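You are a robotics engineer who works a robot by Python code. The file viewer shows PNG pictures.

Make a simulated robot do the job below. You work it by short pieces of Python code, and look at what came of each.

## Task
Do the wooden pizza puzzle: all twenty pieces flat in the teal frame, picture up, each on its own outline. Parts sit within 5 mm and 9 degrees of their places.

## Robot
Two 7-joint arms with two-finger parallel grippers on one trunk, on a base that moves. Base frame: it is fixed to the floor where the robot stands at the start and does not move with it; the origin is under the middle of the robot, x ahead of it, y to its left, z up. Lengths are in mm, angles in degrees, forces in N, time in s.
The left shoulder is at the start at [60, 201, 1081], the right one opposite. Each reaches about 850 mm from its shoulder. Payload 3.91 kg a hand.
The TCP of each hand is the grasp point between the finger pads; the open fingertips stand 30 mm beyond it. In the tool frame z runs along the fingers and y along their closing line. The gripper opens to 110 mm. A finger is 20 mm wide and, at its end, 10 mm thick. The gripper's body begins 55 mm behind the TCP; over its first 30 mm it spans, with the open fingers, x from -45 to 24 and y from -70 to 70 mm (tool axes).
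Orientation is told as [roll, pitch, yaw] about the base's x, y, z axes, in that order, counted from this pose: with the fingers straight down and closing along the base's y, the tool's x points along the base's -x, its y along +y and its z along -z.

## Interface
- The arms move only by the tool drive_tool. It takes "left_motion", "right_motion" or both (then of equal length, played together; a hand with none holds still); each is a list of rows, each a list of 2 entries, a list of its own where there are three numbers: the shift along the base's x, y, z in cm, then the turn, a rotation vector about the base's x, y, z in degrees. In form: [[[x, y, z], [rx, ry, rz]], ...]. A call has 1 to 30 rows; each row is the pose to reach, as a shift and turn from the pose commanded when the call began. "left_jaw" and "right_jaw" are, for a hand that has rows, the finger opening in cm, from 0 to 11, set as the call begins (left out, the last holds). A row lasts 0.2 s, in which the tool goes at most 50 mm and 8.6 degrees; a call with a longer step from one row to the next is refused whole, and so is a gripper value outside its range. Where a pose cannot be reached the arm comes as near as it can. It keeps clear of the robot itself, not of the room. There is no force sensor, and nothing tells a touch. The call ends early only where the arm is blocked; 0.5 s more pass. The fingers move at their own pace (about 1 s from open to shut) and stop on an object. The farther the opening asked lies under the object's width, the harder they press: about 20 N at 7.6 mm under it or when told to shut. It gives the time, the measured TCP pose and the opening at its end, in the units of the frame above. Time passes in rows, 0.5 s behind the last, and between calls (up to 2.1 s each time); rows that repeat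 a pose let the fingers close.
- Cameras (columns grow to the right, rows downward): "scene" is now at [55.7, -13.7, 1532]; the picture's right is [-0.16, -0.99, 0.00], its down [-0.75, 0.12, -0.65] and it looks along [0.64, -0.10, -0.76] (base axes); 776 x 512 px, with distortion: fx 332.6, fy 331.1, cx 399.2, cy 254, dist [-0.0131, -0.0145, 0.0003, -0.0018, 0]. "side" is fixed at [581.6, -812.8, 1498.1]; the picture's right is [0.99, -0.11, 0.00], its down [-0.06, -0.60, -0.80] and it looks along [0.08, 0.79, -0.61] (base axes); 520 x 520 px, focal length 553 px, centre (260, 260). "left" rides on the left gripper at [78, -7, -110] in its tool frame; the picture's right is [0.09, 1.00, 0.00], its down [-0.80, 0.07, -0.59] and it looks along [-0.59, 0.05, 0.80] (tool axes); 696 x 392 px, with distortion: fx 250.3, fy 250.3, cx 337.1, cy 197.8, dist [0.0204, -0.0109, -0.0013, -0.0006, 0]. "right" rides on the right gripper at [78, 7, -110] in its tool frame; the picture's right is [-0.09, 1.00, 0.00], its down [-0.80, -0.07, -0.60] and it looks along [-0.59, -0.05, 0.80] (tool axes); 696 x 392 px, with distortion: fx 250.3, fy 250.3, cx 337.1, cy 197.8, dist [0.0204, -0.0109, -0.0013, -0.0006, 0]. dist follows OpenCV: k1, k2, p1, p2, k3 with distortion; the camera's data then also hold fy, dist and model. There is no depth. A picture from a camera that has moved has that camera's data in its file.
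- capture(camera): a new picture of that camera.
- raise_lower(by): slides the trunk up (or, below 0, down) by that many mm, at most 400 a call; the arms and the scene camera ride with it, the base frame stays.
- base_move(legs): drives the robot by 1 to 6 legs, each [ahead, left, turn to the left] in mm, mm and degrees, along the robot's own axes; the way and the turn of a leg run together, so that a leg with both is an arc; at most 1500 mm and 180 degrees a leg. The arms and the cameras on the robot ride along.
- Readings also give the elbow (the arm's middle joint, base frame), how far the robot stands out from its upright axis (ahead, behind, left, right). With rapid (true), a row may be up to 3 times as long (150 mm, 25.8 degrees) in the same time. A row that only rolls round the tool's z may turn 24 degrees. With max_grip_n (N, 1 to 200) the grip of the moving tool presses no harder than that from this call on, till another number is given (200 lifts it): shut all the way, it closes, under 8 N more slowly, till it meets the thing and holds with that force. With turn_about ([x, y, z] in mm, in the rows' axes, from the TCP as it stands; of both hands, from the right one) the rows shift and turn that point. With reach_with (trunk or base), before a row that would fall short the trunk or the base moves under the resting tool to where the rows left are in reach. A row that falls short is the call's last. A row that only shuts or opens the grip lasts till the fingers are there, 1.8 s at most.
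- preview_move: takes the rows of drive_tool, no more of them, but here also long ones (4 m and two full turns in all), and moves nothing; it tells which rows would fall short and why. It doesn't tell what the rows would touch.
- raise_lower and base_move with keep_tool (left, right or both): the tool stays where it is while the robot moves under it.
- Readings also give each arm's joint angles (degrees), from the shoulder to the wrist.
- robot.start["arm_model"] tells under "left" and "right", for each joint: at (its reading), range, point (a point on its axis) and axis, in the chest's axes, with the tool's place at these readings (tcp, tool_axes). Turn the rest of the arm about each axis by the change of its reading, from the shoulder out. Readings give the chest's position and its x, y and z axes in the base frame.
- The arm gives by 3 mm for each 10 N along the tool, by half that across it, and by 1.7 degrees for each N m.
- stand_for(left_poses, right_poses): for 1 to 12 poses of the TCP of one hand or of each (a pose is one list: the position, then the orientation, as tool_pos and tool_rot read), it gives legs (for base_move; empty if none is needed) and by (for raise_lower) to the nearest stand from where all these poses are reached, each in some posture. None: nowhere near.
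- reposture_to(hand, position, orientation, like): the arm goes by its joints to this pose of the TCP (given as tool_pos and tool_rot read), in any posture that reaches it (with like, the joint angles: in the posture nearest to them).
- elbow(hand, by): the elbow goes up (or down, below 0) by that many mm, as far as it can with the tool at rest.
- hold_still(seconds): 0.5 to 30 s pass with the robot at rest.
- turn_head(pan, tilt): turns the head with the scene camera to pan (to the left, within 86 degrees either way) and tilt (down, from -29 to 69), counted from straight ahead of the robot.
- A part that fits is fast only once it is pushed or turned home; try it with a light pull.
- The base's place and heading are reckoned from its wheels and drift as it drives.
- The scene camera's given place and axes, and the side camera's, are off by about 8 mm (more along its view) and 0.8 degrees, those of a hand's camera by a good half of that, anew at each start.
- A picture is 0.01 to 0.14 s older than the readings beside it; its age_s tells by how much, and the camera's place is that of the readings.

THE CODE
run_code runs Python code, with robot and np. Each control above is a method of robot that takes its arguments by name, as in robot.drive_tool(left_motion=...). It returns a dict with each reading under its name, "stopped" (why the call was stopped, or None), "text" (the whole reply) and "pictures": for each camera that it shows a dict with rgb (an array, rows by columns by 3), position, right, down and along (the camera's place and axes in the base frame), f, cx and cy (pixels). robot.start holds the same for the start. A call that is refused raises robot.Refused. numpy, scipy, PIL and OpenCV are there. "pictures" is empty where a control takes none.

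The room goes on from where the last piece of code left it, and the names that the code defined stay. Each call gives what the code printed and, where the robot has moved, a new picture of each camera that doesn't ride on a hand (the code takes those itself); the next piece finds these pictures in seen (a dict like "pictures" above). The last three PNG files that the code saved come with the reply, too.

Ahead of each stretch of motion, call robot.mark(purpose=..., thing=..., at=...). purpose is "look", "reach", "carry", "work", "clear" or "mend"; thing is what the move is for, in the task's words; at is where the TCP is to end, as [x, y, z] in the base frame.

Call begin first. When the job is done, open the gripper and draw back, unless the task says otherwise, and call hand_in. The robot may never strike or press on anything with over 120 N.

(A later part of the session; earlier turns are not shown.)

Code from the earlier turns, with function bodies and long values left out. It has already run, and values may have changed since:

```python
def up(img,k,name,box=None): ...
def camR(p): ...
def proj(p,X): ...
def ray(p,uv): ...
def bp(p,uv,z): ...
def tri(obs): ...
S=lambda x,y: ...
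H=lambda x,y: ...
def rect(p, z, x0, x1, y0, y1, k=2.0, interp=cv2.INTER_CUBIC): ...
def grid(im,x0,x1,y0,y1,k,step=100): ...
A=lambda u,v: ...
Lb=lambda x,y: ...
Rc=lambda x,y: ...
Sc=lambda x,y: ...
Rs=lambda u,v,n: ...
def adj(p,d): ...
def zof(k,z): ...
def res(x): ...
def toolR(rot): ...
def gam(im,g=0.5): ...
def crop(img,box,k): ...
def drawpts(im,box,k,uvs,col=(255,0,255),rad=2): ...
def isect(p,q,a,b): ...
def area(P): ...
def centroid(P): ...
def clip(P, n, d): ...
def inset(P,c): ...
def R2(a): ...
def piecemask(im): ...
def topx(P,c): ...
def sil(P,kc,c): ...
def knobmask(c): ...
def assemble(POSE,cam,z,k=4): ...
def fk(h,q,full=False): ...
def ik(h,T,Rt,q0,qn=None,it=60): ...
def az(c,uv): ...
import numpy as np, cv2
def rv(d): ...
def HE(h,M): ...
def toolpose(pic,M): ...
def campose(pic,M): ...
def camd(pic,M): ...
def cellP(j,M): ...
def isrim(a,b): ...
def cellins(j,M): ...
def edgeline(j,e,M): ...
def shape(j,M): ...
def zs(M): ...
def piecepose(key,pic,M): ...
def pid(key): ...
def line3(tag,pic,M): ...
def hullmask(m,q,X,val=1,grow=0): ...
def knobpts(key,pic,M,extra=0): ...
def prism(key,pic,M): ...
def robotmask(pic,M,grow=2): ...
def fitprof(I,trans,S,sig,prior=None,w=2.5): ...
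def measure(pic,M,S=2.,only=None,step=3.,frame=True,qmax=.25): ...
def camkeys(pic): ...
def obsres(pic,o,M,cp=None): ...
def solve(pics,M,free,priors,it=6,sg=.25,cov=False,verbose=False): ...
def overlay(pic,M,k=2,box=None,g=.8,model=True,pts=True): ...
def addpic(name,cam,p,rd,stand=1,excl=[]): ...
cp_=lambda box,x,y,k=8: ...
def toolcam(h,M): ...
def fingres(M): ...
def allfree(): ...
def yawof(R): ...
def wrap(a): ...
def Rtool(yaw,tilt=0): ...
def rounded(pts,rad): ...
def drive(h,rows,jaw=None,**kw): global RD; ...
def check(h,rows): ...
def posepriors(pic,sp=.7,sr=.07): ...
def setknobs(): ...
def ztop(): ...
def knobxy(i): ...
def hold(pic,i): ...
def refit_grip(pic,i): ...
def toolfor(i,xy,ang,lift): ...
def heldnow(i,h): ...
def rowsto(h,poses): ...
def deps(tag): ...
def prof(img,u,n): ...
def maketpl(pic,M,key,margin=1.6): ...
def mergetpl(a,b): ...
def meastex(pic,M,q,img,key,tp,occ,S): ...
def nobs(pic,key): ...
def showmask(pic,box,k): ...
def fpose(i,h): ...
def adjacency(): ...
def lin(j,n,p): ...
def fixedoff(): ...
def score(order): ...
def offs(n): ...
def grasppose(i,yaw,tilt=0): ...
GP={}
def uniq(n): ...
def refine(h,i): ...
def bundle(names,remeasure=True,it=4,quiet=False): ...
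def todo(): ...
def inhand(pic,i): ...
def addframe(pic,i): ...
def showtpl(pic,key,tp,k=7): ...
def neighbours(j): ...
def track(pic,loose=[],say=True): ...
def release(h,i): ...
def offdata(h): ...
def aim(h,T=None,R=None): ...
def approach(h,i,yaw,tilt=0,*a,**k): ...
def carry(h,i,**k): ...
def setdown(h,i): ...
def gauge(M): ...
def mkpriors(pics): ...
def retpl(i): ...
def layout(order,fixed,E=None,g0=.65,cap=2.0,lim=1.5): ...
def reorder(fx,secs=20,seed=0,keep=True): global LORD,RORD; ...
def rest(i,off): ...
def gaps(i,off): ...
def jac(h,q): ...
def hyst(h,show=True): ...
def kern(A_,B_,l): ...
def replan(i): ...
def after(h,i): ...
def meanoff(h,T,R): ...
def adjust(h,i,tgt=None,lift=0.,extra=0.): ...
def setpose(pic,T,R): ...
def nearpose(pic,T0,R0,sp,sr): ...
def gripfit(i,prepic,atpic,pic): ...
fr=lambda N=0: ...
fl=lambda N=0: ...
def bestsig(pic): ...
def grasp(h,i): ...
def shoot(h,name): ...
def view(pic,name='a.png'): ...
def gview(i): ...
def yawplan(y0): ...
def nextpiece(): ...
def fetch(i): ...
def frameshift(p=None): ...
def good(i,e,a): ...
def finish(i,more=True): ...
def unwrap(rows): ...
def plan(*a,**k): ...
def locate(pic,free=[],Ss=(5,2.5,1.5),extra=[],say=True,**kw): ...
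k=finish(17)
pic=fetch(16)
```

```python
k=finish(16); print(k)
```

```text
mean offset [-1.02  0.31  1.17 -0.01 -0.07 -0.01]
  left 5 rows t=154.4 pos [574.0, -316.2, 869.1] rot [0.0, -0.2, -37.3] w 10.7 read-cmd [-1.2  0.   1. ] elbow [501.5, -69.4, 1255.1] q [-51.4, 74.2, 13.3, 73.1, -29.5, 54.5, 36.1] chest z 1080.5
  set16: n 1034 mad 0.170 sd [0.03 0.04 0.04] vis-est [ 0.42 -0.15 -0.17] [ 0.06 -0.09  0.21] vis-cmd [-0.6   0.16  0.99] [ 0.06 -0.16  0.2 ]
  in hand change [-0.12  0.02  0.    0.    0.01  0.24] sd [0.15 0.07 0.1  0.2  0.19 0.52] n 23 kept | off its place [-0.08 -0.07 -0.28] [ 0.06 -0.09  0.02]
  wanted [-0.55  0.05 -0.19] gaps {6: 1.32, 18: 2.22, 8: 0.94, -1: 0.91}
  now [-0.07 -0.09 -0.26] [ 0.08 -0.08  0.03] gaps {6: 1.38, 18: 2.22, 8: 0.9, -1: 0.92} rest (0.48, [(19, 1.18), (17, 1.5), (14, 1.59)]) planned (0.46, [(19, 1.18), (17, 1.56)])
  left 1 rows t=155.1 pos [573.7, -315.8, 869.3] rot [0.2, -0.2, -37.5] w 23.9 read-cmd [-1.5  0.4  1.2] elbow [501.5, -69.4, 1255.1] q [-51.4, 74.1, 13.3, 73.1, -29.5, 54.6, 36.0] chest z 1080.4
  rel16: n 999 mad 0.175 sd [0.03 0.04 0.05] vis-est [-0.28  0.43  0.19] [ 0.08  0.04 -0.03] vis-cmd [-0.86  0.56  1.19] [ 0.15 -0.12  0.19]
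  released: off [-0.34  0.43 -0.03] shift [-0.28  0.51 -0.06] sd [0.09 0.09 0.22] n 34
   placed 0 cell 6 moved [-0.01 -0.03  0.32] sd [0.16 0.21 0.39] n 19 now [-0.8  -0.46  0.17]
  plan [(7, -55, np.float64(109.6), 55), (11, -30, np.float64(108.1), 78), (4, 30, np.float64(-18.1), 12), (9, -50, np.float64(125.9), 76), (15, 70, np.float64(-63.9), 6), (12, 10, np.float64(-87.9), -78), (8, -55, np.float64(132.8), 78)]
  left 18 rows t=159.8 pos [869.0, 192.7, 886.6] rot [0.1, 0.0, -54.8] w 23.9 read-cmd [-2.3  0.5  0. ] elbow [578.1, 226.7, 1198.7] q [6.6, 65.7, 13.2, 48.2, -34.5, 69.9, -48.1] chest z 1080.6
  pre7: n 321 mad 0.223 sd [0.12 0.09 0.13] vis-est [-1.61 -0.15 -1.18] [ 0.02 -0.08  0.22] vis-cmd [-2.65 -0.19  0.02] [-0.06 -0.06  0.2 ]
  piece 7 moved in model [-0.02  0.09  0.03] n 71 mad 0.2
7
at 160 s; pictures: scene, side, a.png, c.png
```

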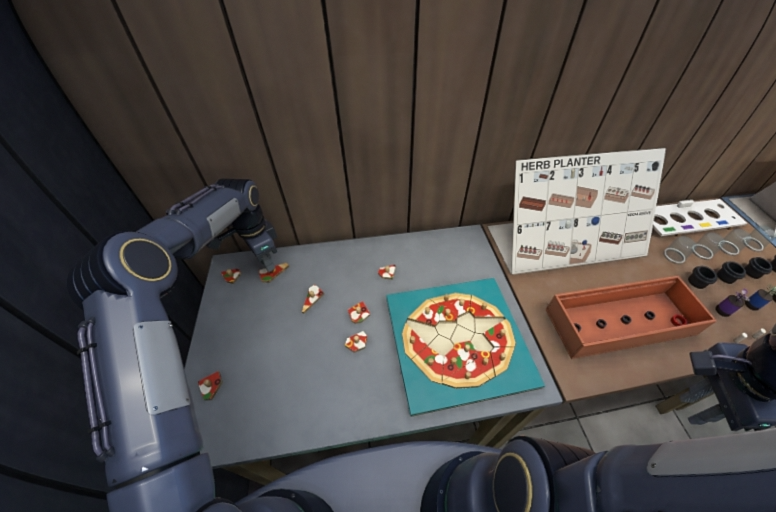

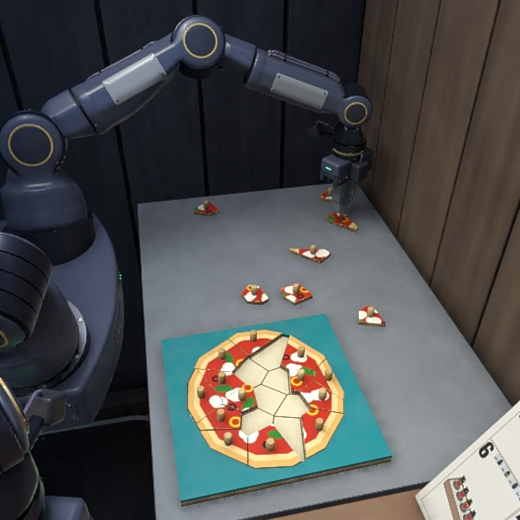

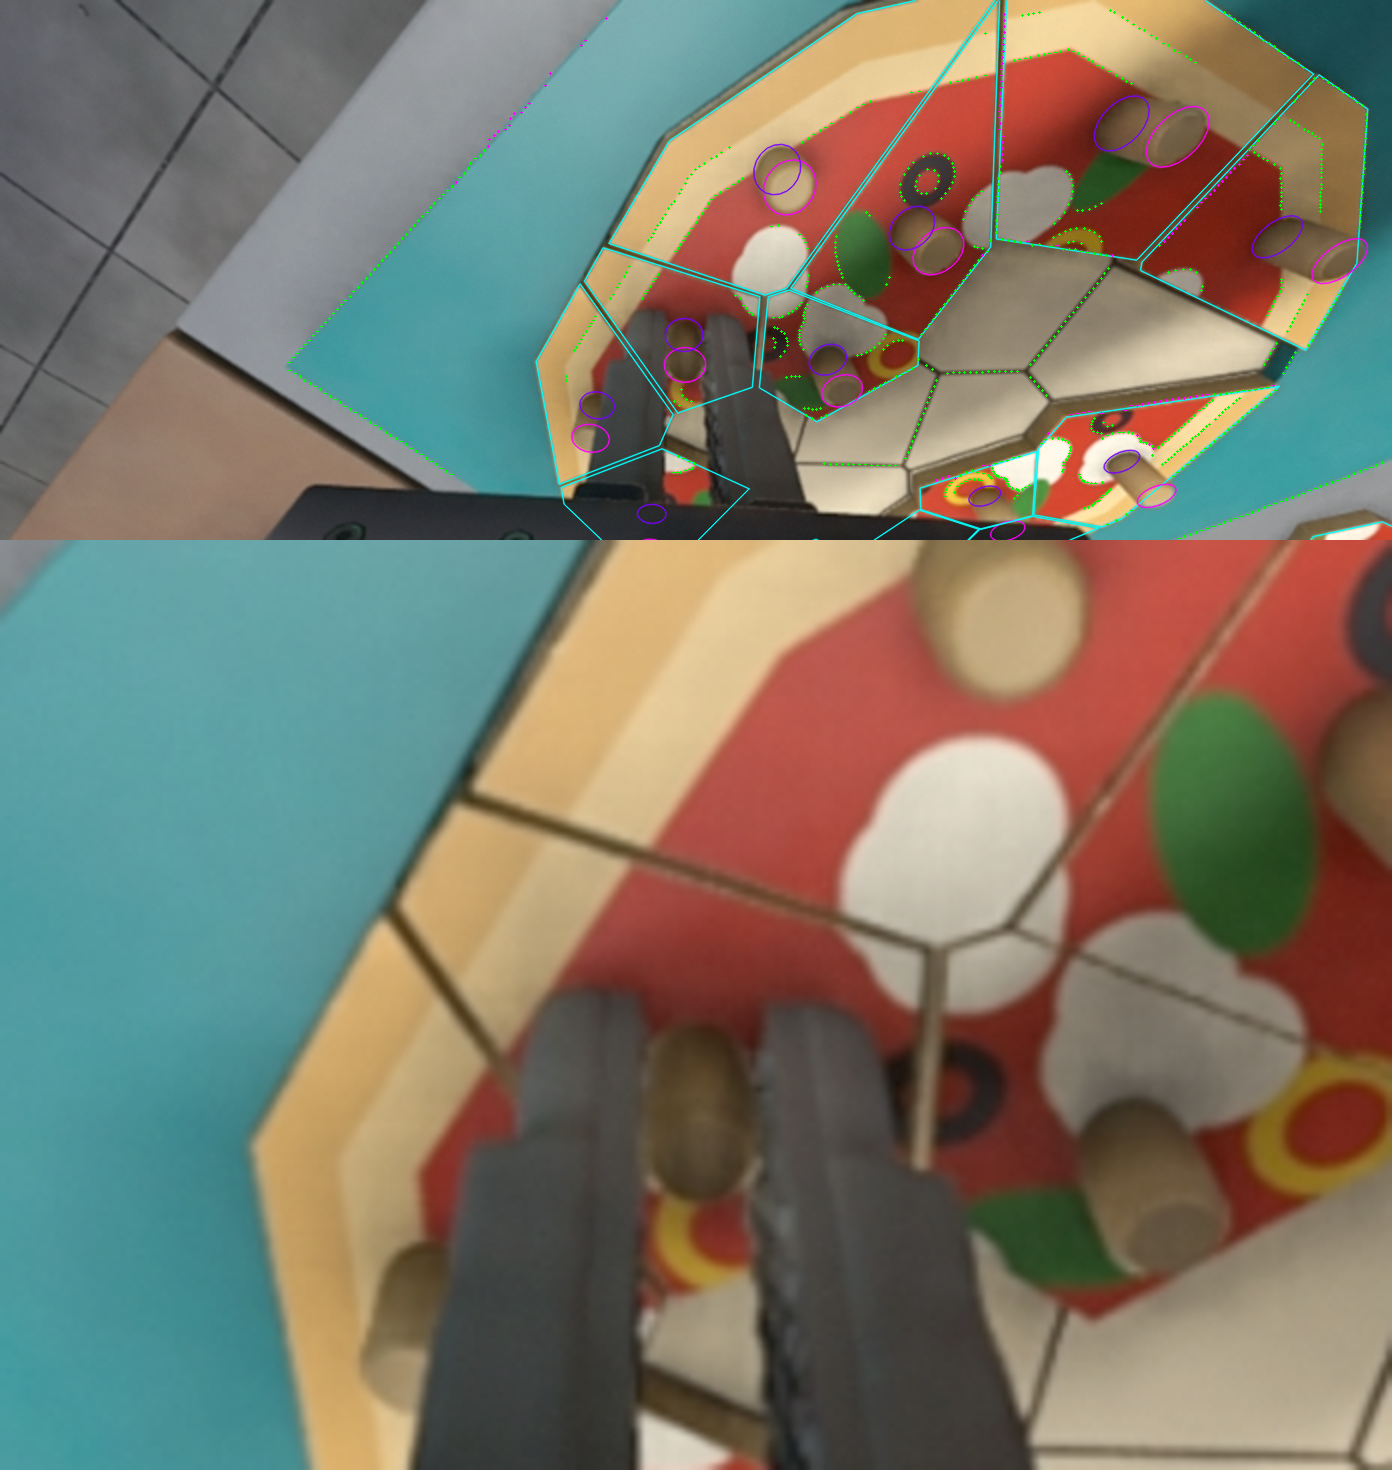

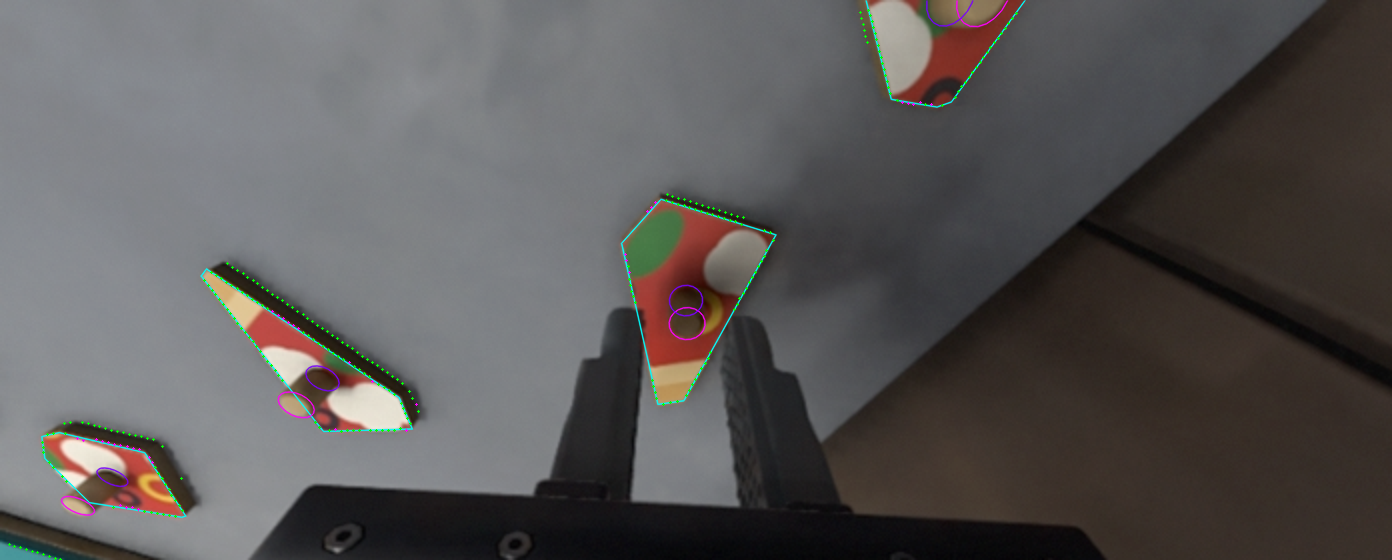

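```python
pic=fetch(7)
```

```text
left 3 rows t=160.9 pos [869.7, 193.0, 860.1] rot [0.0, 0.0, -54.8] w 23.9 read-cmd [-1.7  0.7  0.4] elbow [583.1, 227.3, 1182.2] q [7.3, 68.2, 12.7, 47.8, -34.7, 67.7, -48.2] chest z 1080.6
  at7: n 305 mad 0.266 sd [0.09 0.07 0.11] vis-est [-0.62  0.84 -0.27] [-0.01 -0.01  0.22] vis-cmd [-1.78  0.79  0.84] [-0.09 -0.03  0.21]
  knob in tool [-1.07  0.05 22.73] n 74 good 62
  left 1 rows t=161.6 pos [869.7, 192.6, 860.2] rot [0.0, 0.1, -54.8] w 11.1 read-cmd [-1.7  0.3  0.5] elbow [583.1, 227.3, 1182.2] q [7.2, 68.2, 12.7, 47.8, -34.7, 67.7, -48.2] chest z 1080.6
  table pose change [-0.02 -0.04 -0.  ] sd [0.17 0.14 0.1 ] z [819.52   7.77   9.13  14.82] ins [0.59 1.02] he [-0.58 -2.44  6.35 -0.15 -0.1   0.23]
  grip7: n 387 mad 0.135 sd [0.09 0.07 0.11] vis-est [-0.16 -0.47  0.23] [ 0.03  0.02 -0.  ] vis-cmd [-1.94  0.32  1.07] [-0.06 -0.01  0.21]
  held [-1.26  1.12 33.43 -0.01 -0.05  0.01] change [ 0.21  0.09  0.2  -0.01 -0.05  0.01] sd [0.07 0.07 0.14 0.2  0.18 0.17] n 156 tpl 84 knob in tool [-0.88  0.12 33.43]
  entry [-0.69 -0.85 -0.27] final [ 1.5   0.2  -0.27] play 2.0
  left 18 rows t=165.7 pos [663.3, -193.8, 880.2] rot [-0.1, 0.2, 54.5] w 11.1 read-cmd [-1.3  0.3  0.3] elbow [499.0, -22.9, 1291.6] q [-47.2, 64.6, -7.0, 81.6, -10.6, 48.2, 100.6] chest z 1079.4
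  hov7: n 927 mad 0.202 sd [0.04 0.04 0.04] vis-est [-0.98 -0.61 -0.62] [-0.29  0.06 -0.02] vis-cmd [-1.92 -0.2   0.63] [-0.22  0.08 -0.02]
  in hand change [-0.03  0.03  0.   -0.    0.02 -0.05] sd [0.08 0.11 0.1  0.2  0.18 0.28] n 45 kept | off its place [-1.7  -1.63 10.68] [-0.29  0.06 -0.3 ]
  grip7: n 387 mad 0.136 sd [0.09 0.07 0.11] vis-est [-0.15 -0.47  0.24] [ 0.02  0.02 -0.  ] vis-cmd [-1.93  0.32  1.09] [-0.06 -0.01  0.21]
  held [-1.26  1.11 33.44 -0.01 -0.05  0.01] change [ 0.21  0.09  0.2  -0.01 -0.05  0.01] sd [0.07 0.07 0.14 0.2  0.18 0.17] n 156 tpl 84 knob in tool [-0.87  0.11 33.44]
  hov7: n 926 mad 0.199 sd [0.04 0.04 0.04] vis-est [-0.99 -0.6  -0.6 ] [-0.29  0.05 -0.02] vis-cmd [-1.93 -0.19  0.64] [-0.22  0.08 -0.03]
  in hand change [-0.03  0.03  0.   -0.    0.02 -0.05] sd [0.08 0.11 0.1  0.2  0.18 0.28] n 45 kept | off its place [-1.7  -1.63 10.68] [-0.29  0.05 -0.29]
  entry [-0.67 -0.92 -0.25] final [ 1.5   0.2  -0.25] play 2.0
at 166 s; pictures: scene, side, a.png, b.png
```

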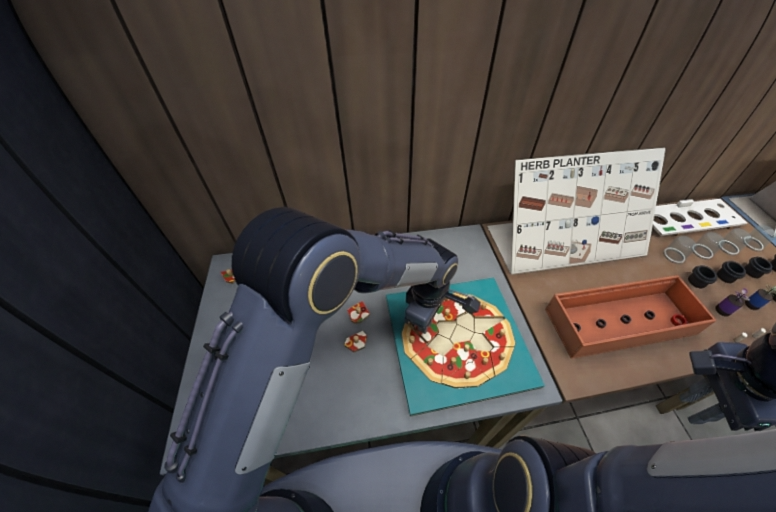

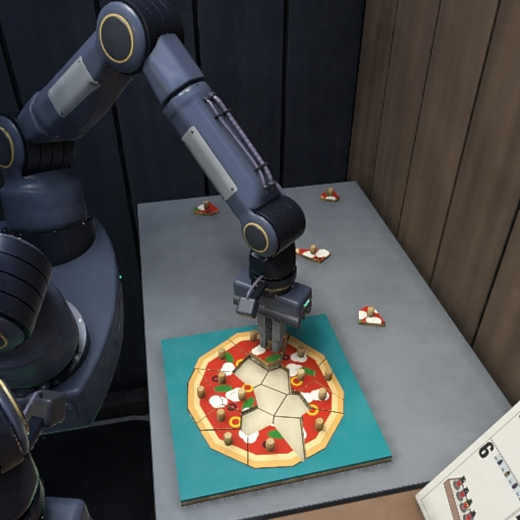

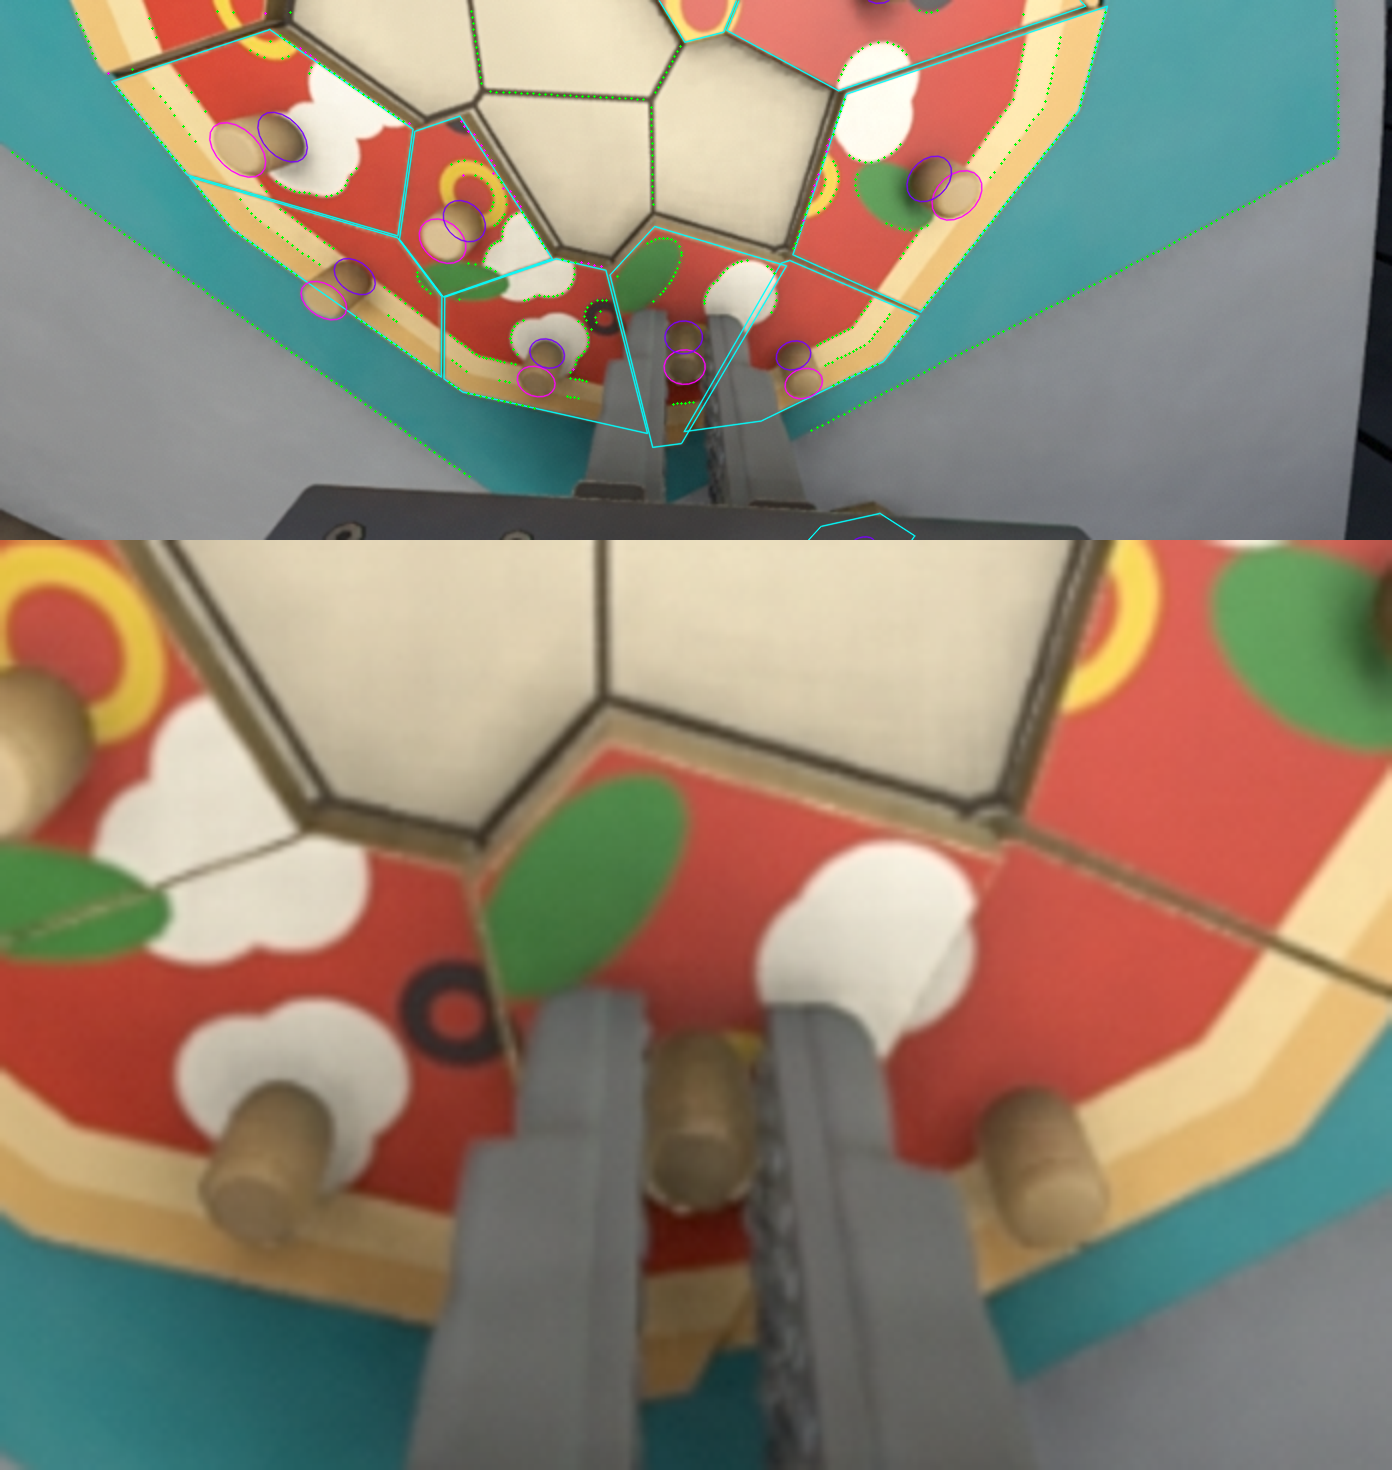

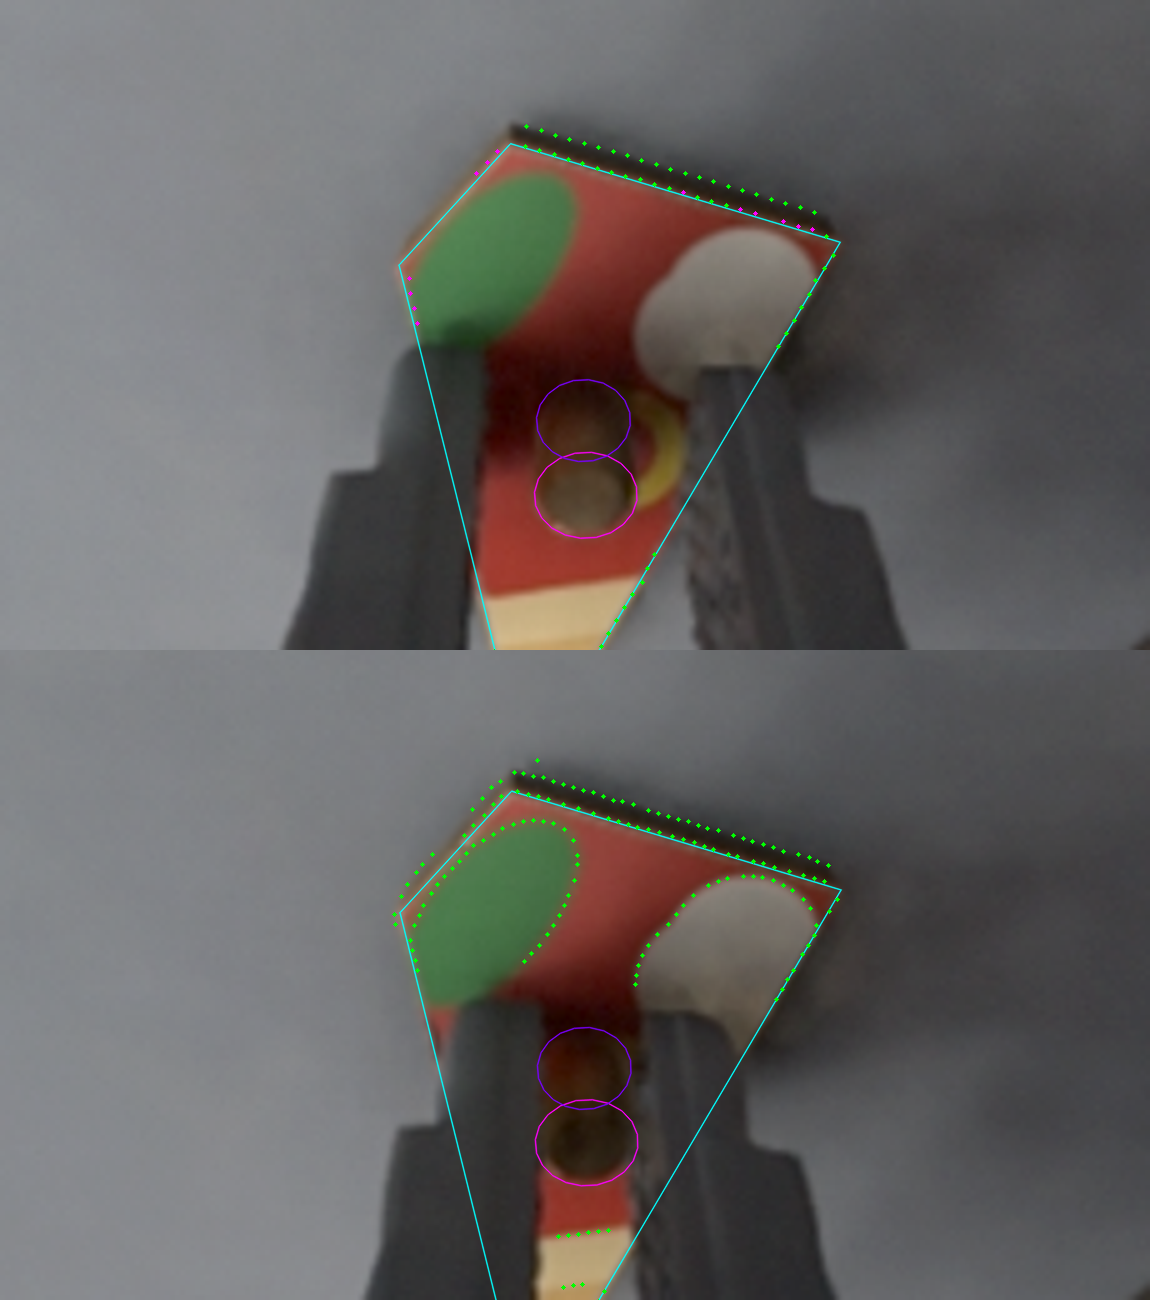

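```python
track(pic,[0,13,10,11,2]); replan(7)
print({j:v.round(2).tolist() for j,v in fixedoff().items()})
print(gaps(7,GP[7]['ent']),gaps(7,GP[7]['fin']),rest(7,GP[7]['fin']),rest(7,GP[7]['fin']-[.5,0,0]),rest(7,GP[7]['fin']-[1,0,0]))
```

```text
placed 13 cell 11 moved [-0.12 -0.11 -0.07] sd [0.21 0.14 0.5 ] n 53 now [ 0.27  1.   -0.12]
  entry [-0.53 -0.85 -0.  ] final [ 1.41  0.19 -0.  ] play 2.0
{6: [-0.8, -0.46, 0.17], 18: [0.64, 0.84, -0.29], 9: [0.99, 0.4, -0.5], 13: [1.49, 0.53, -0.02], 0: [0.73, -0.19, -0.07], 2: [0.75, 0.8, -0.09], 3: [0.76, -0.08, 0.09], 11: [0.27, 1.0, -0.12], 10: [-0.12, 0.87, -0.57], 7: [-0.35, 0.44, -0.05], 8: [1.05, 0.84, -0.93], 5: [-0.16, -0.51, -0.24], 1: [0.56, 0.12, -0.2]}
{11: 2.02, 0: 2.0, -1: 2.0} {11: 2.33, 0: 0.57, -1: 0.35} (0.43, [(19, 1.15), (17, 1.56), (14, 1.59)]) (0.52, [(19, 0.96), (17, 1.56)]) (0.75, [(19, 0.78), (17, 1.56)])
at 166 s; pictures: none, as the robot has not moved
```

```python
GP[7]['fin']=np.array([1.6,0.2,0.]); k=finish(7); print(k)
```

```text
mean offset [-0.98  0.38  1.22 -0.01 -0.07 -0.  ]
  left 5 rows t=167.5 pos [664.9, -192.3, 870.2] rot [0.1, 0.0, 54.6] w 11.1 read-cmd [-2.   0.7  1.7] elbow [505.2, -25.6, 1286.1] q [-46.7, 66.0, -7.3, 81.0, -10.6, 47.4, 100.6] chest z 1079.4
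  set7: n 994 mad 0.169 sd [0.03 0.03 0.04] vis-est [-0.4  -0.08 -0.08] [-0.    0.05 -0.05] vis-cmd [-1.38  0.3   1.15] [-0.01 -0.02 -0.05]
  in hand change [-0.02  0.04  0.    0.    0.02 -0.06] sd [0.08 0.11 0.1  0.2  0.18 0.28] n 47 kept | off its place [ 1.18  0.12 -0.18] [-0.    0.05 -0.05]
  wanted [1.6 0.2 0. ] gaps {11: 2.28, 0: 0.78, -1: 0.51}
  now [ 1.15  0.12 -0.13] [ 0.01  0.06 -0.03] gaps {11: 2.38, 0: 0.8, -1: 0.51} rest (0.48, [(19, 1.05), (17, 1.56), (14, 1.56)]) planned (0.41, [(19, 1.19), (17, 1.56), (14, 1.54)])
  left 1 rows t=168.5 pos [665.9, -192.5, 868.4] rot [0.2, 0.0, 54.6] w 23.8 read-cmd [-1.   0.5 -0.1] elbow [505.7, -26.6, 1287.2] q [-46.7, 66.1, -7.3, 81.0, -10.6, 47.5, 100.5] chest z 1079.4
  rel7: n 1010 mad 0.171 sd [0.03 0.03 0.03] vis-est [-0.02  0.6  -0.96] [ 0.06  0.09 -0.  ] vis-cmd [-1.43  0.89  0.23] [ 0.07  0.08 -0.04]
  released: off [ 1.05  0.15 -0.06] shift [-0.09  0.03 -0.03] sd [0.08 0.06 0.18] n 88
  plan [(11, -30, np.float64(108.0), 78), (4, 30, np.float64(-18.1), 12), (9, -50, np.float64(125.9), 76), (15, 70, np.float64(-63.9), 6), (12, 10, np.float64(-87.9), -78), (8, -55, np.float64(132.8), 78)]
  left 13 rows t=171.5 pos [728.3, -41.0, 886.4] rot [0.1, 0.1, -30.0] w 23.8 read-cmd [-0.9  0.5 -0.2] elbow [547.1, 124.1, 1284.7] q [-17.7, 56.5, 9.3, 86.1, -34.2, 51.7, 12.9] chest z 1080.8
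  pre11: n 832 mad 0.209 sd [0.06 0.04 0.04] vis-est [-0.04  0.65 -1.17] [0.12 0.09 0.08] vis-cmd [-1.07  0.73  0.05] [0.11 0.16 0.1 ]
  piece 11 moved in model [-0.18  0.07 -0.02] n 51 mad 0.32
11
at 172 s; pictures: scene, side, a.png, c.png
```

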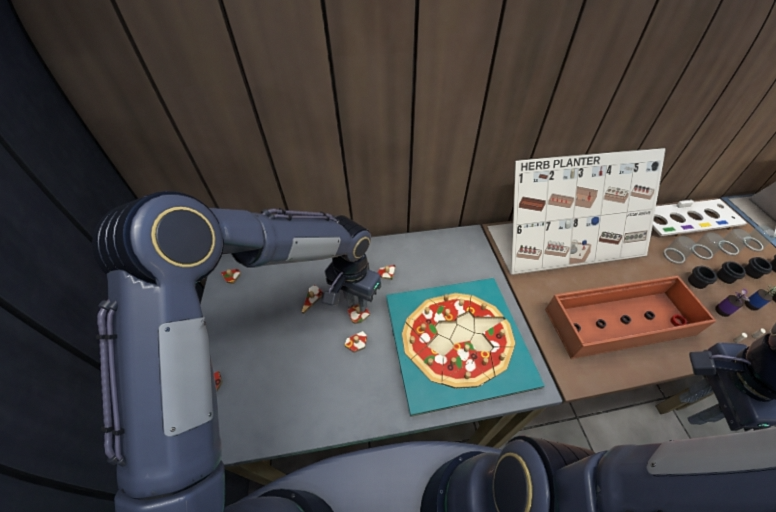

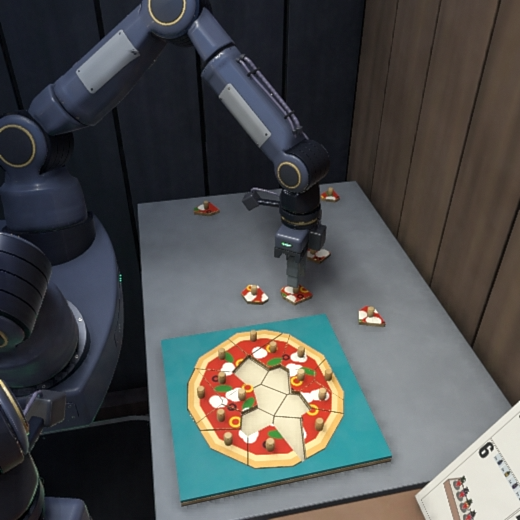

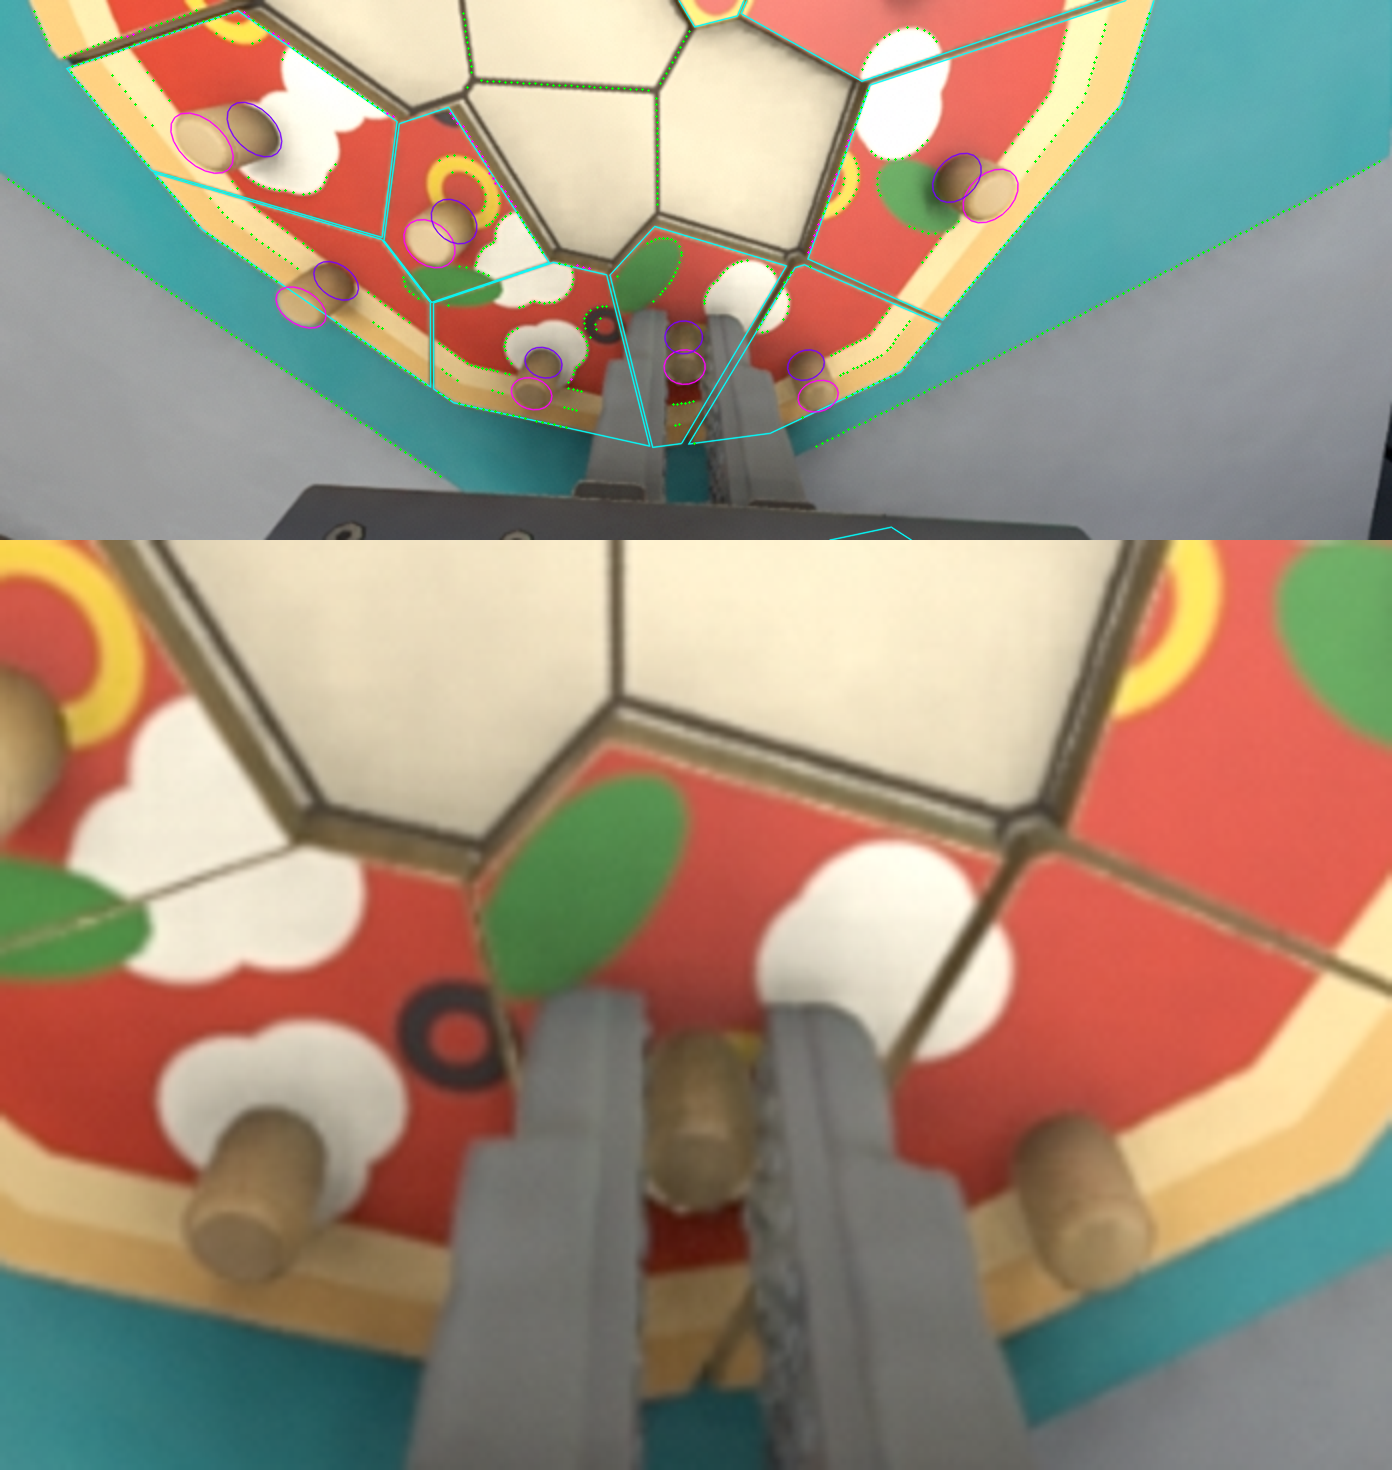

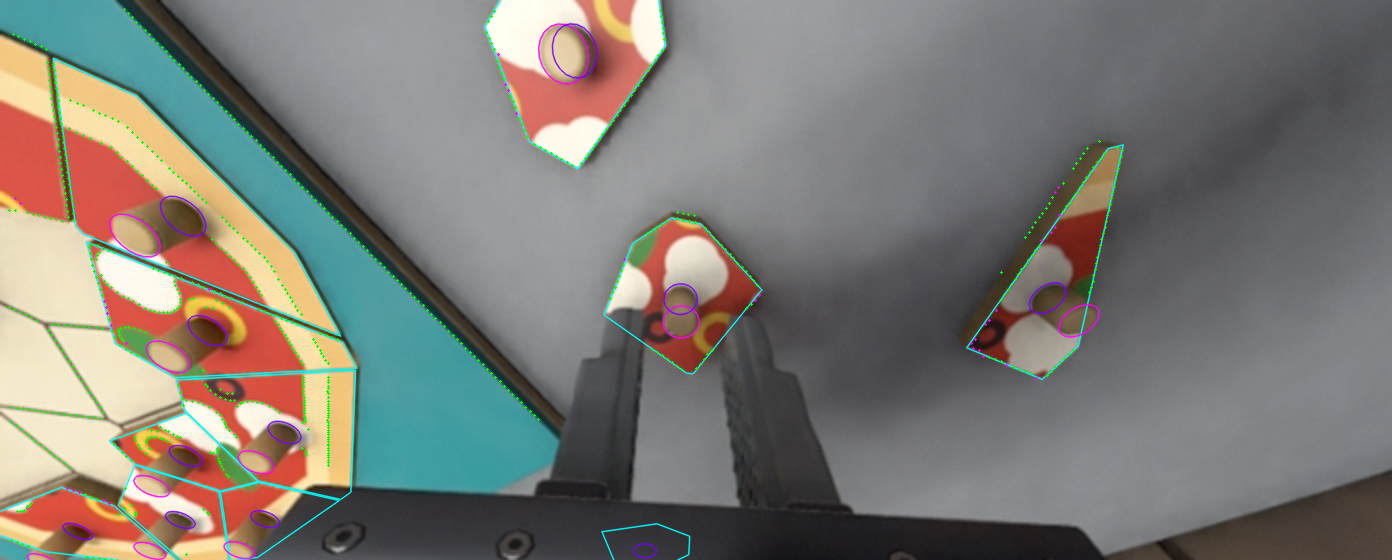

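```python
pic=fetch(11)
```

```text
left 3 rows t=172.5 pos [727.8, -39.7, 860.1] rot [0.1, 0.1, -29.9] w 23.8 read-cmd [-1.2  1.7  0.5] elbow [558.6, 117.6, 1273.8] q [-17.4, 59.3, 8.1, 86.3, -35.2, 48.5, 13.7] chest z 1080.7
  at11: n 679 mad 0.225 sd [0.04 0.04 0.03] vis-est [-0.95  1.   -0.25] [0.14 0.08 0.2 ] vis-cmd [-1.98  1.1   0.92] [0.08 0.08 0.22]
  knob in tool [-1.39 -0.35 22.75] n 44 good 40
  left 1 rows t=173.2 pos [727.3, -40.6, 861.9] rot [0.1, 0.2, -29.9] w 10.9 read-cmd [-1.7  0.8  2.3] elbow [557.4, 121.5, 1274.6] q [-17.5, 59.3, 8.1, 86.2, -35.1, 48.6, 13.8] chest z 1080.7
  table pose change [ 0.12 -0.12 -0.  ] sd [0.08 0.07 0.14] z [819.51   7.77   9.14  14.83] ins [0.59 1.03] he [-0.54 -2.47  6.32 -0.15 -0.1   0.23]
  grip11: n 769 mad 0.180 sd [0.04 0.04 0.03] vis-est [ 0.03 -0.74  0.08] [ 0.05  0.06 -0.01] vis-cmd [-1.95  0.36  1.  ] [0.13 0.14 0.21]
  held [-1.42  0.9  33.35  0.   -0.13 -0.03] change [ 0.25  0.42  0.05  0.   -0.13 -0.03] sd [0.06 0.08 0.1  0.2  0.19 0.33] n 126 tpl 78 knob in tool [-1.2   0.04 33.34]
  entry [ 0.54  0.8  -0.07] final [ 0.3   0.8  -0.07] play 1.03
  left 17 rows t=177.0 pos [625.4, -230.0, 882.4] rot [0.2, 0.2, 78.2] w 10.9 read-cmd [-1.4  0.1  2.5] elbow [465.7, -58.5, 1299.4] q [-56.4, 65.9, -11.8, 82.6, -2.4, 47.4, 124.8] chest z 1079.9
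  hov11: n 1035 mad 0.176 sd [0.04 0.03 0.03] vis-est [-0.68 -0.31  0.49] [-0.01  0.    0.09] vis-cmd [-1.79  0.15  1.65] [0.04 0.03 0.08]
  in hand change [ 0.01  0.   -0.   -0.    0.    0.01] sd [0.08 0.13 0.1  0.2  0.2  0.52] n 38 kept | off its place [-0.15  0.48 11.79] [-0.01  0.    0.02]
  grip11: n 769 mad 0.187 sd [0.04 0.04 0.03] vis-est [ 0.03 -0.74  0.11] [ 0.05  0.06 -0.01] vis-cmd [-1.95  0.37  1.03] [0.13 0.14 0.21]
  held [-1.44  0.91 33.37  0.   -0.13 -0.03] change [ 0.25  0.42  0.05  0.   -0.13 -0.03] sd [0.06 0.08 0.1  0.2  0.19 0.33] n 126 tpl 78 knob in tool [-1.21  0.03 33.37]
  hov11: n 1035 mad 0.173 sd [0.03 0.03 0.03] vis-est [-0.68 -0.32  0.52] [-0.01  0.01  0.09] vis-cmd [-1.79  0.14  1.68] [0.05 0.03 0.08]
  in hand change [ 0.01  0.   -0.   -0.    0.    0.  ] sd [0.08 0.13 0.1  0.2  0.2  0.52] n 38 kept | off its place [-0.15  0.49 11.8 ] [-0.01  0.01  0.01]
   placed 2 cell 9 moved [ 0.13 -0.02  0.03] sd [0.06 0.06 0.12] n 57 now [ 1.06  0.38 -0.42]
   placed 10 cell 3 moved [ 0.06 -0.14 -0.05] sd [0.08 0.07 0.13] n 16 now [ 0.82 -0.16  0.09]
  entry [ 0.62  0.78 -0.08] final [ 0.32  0.78 -0.08] play 0.99
at 177 s; pictures: scene, side, a.png, b.png
```

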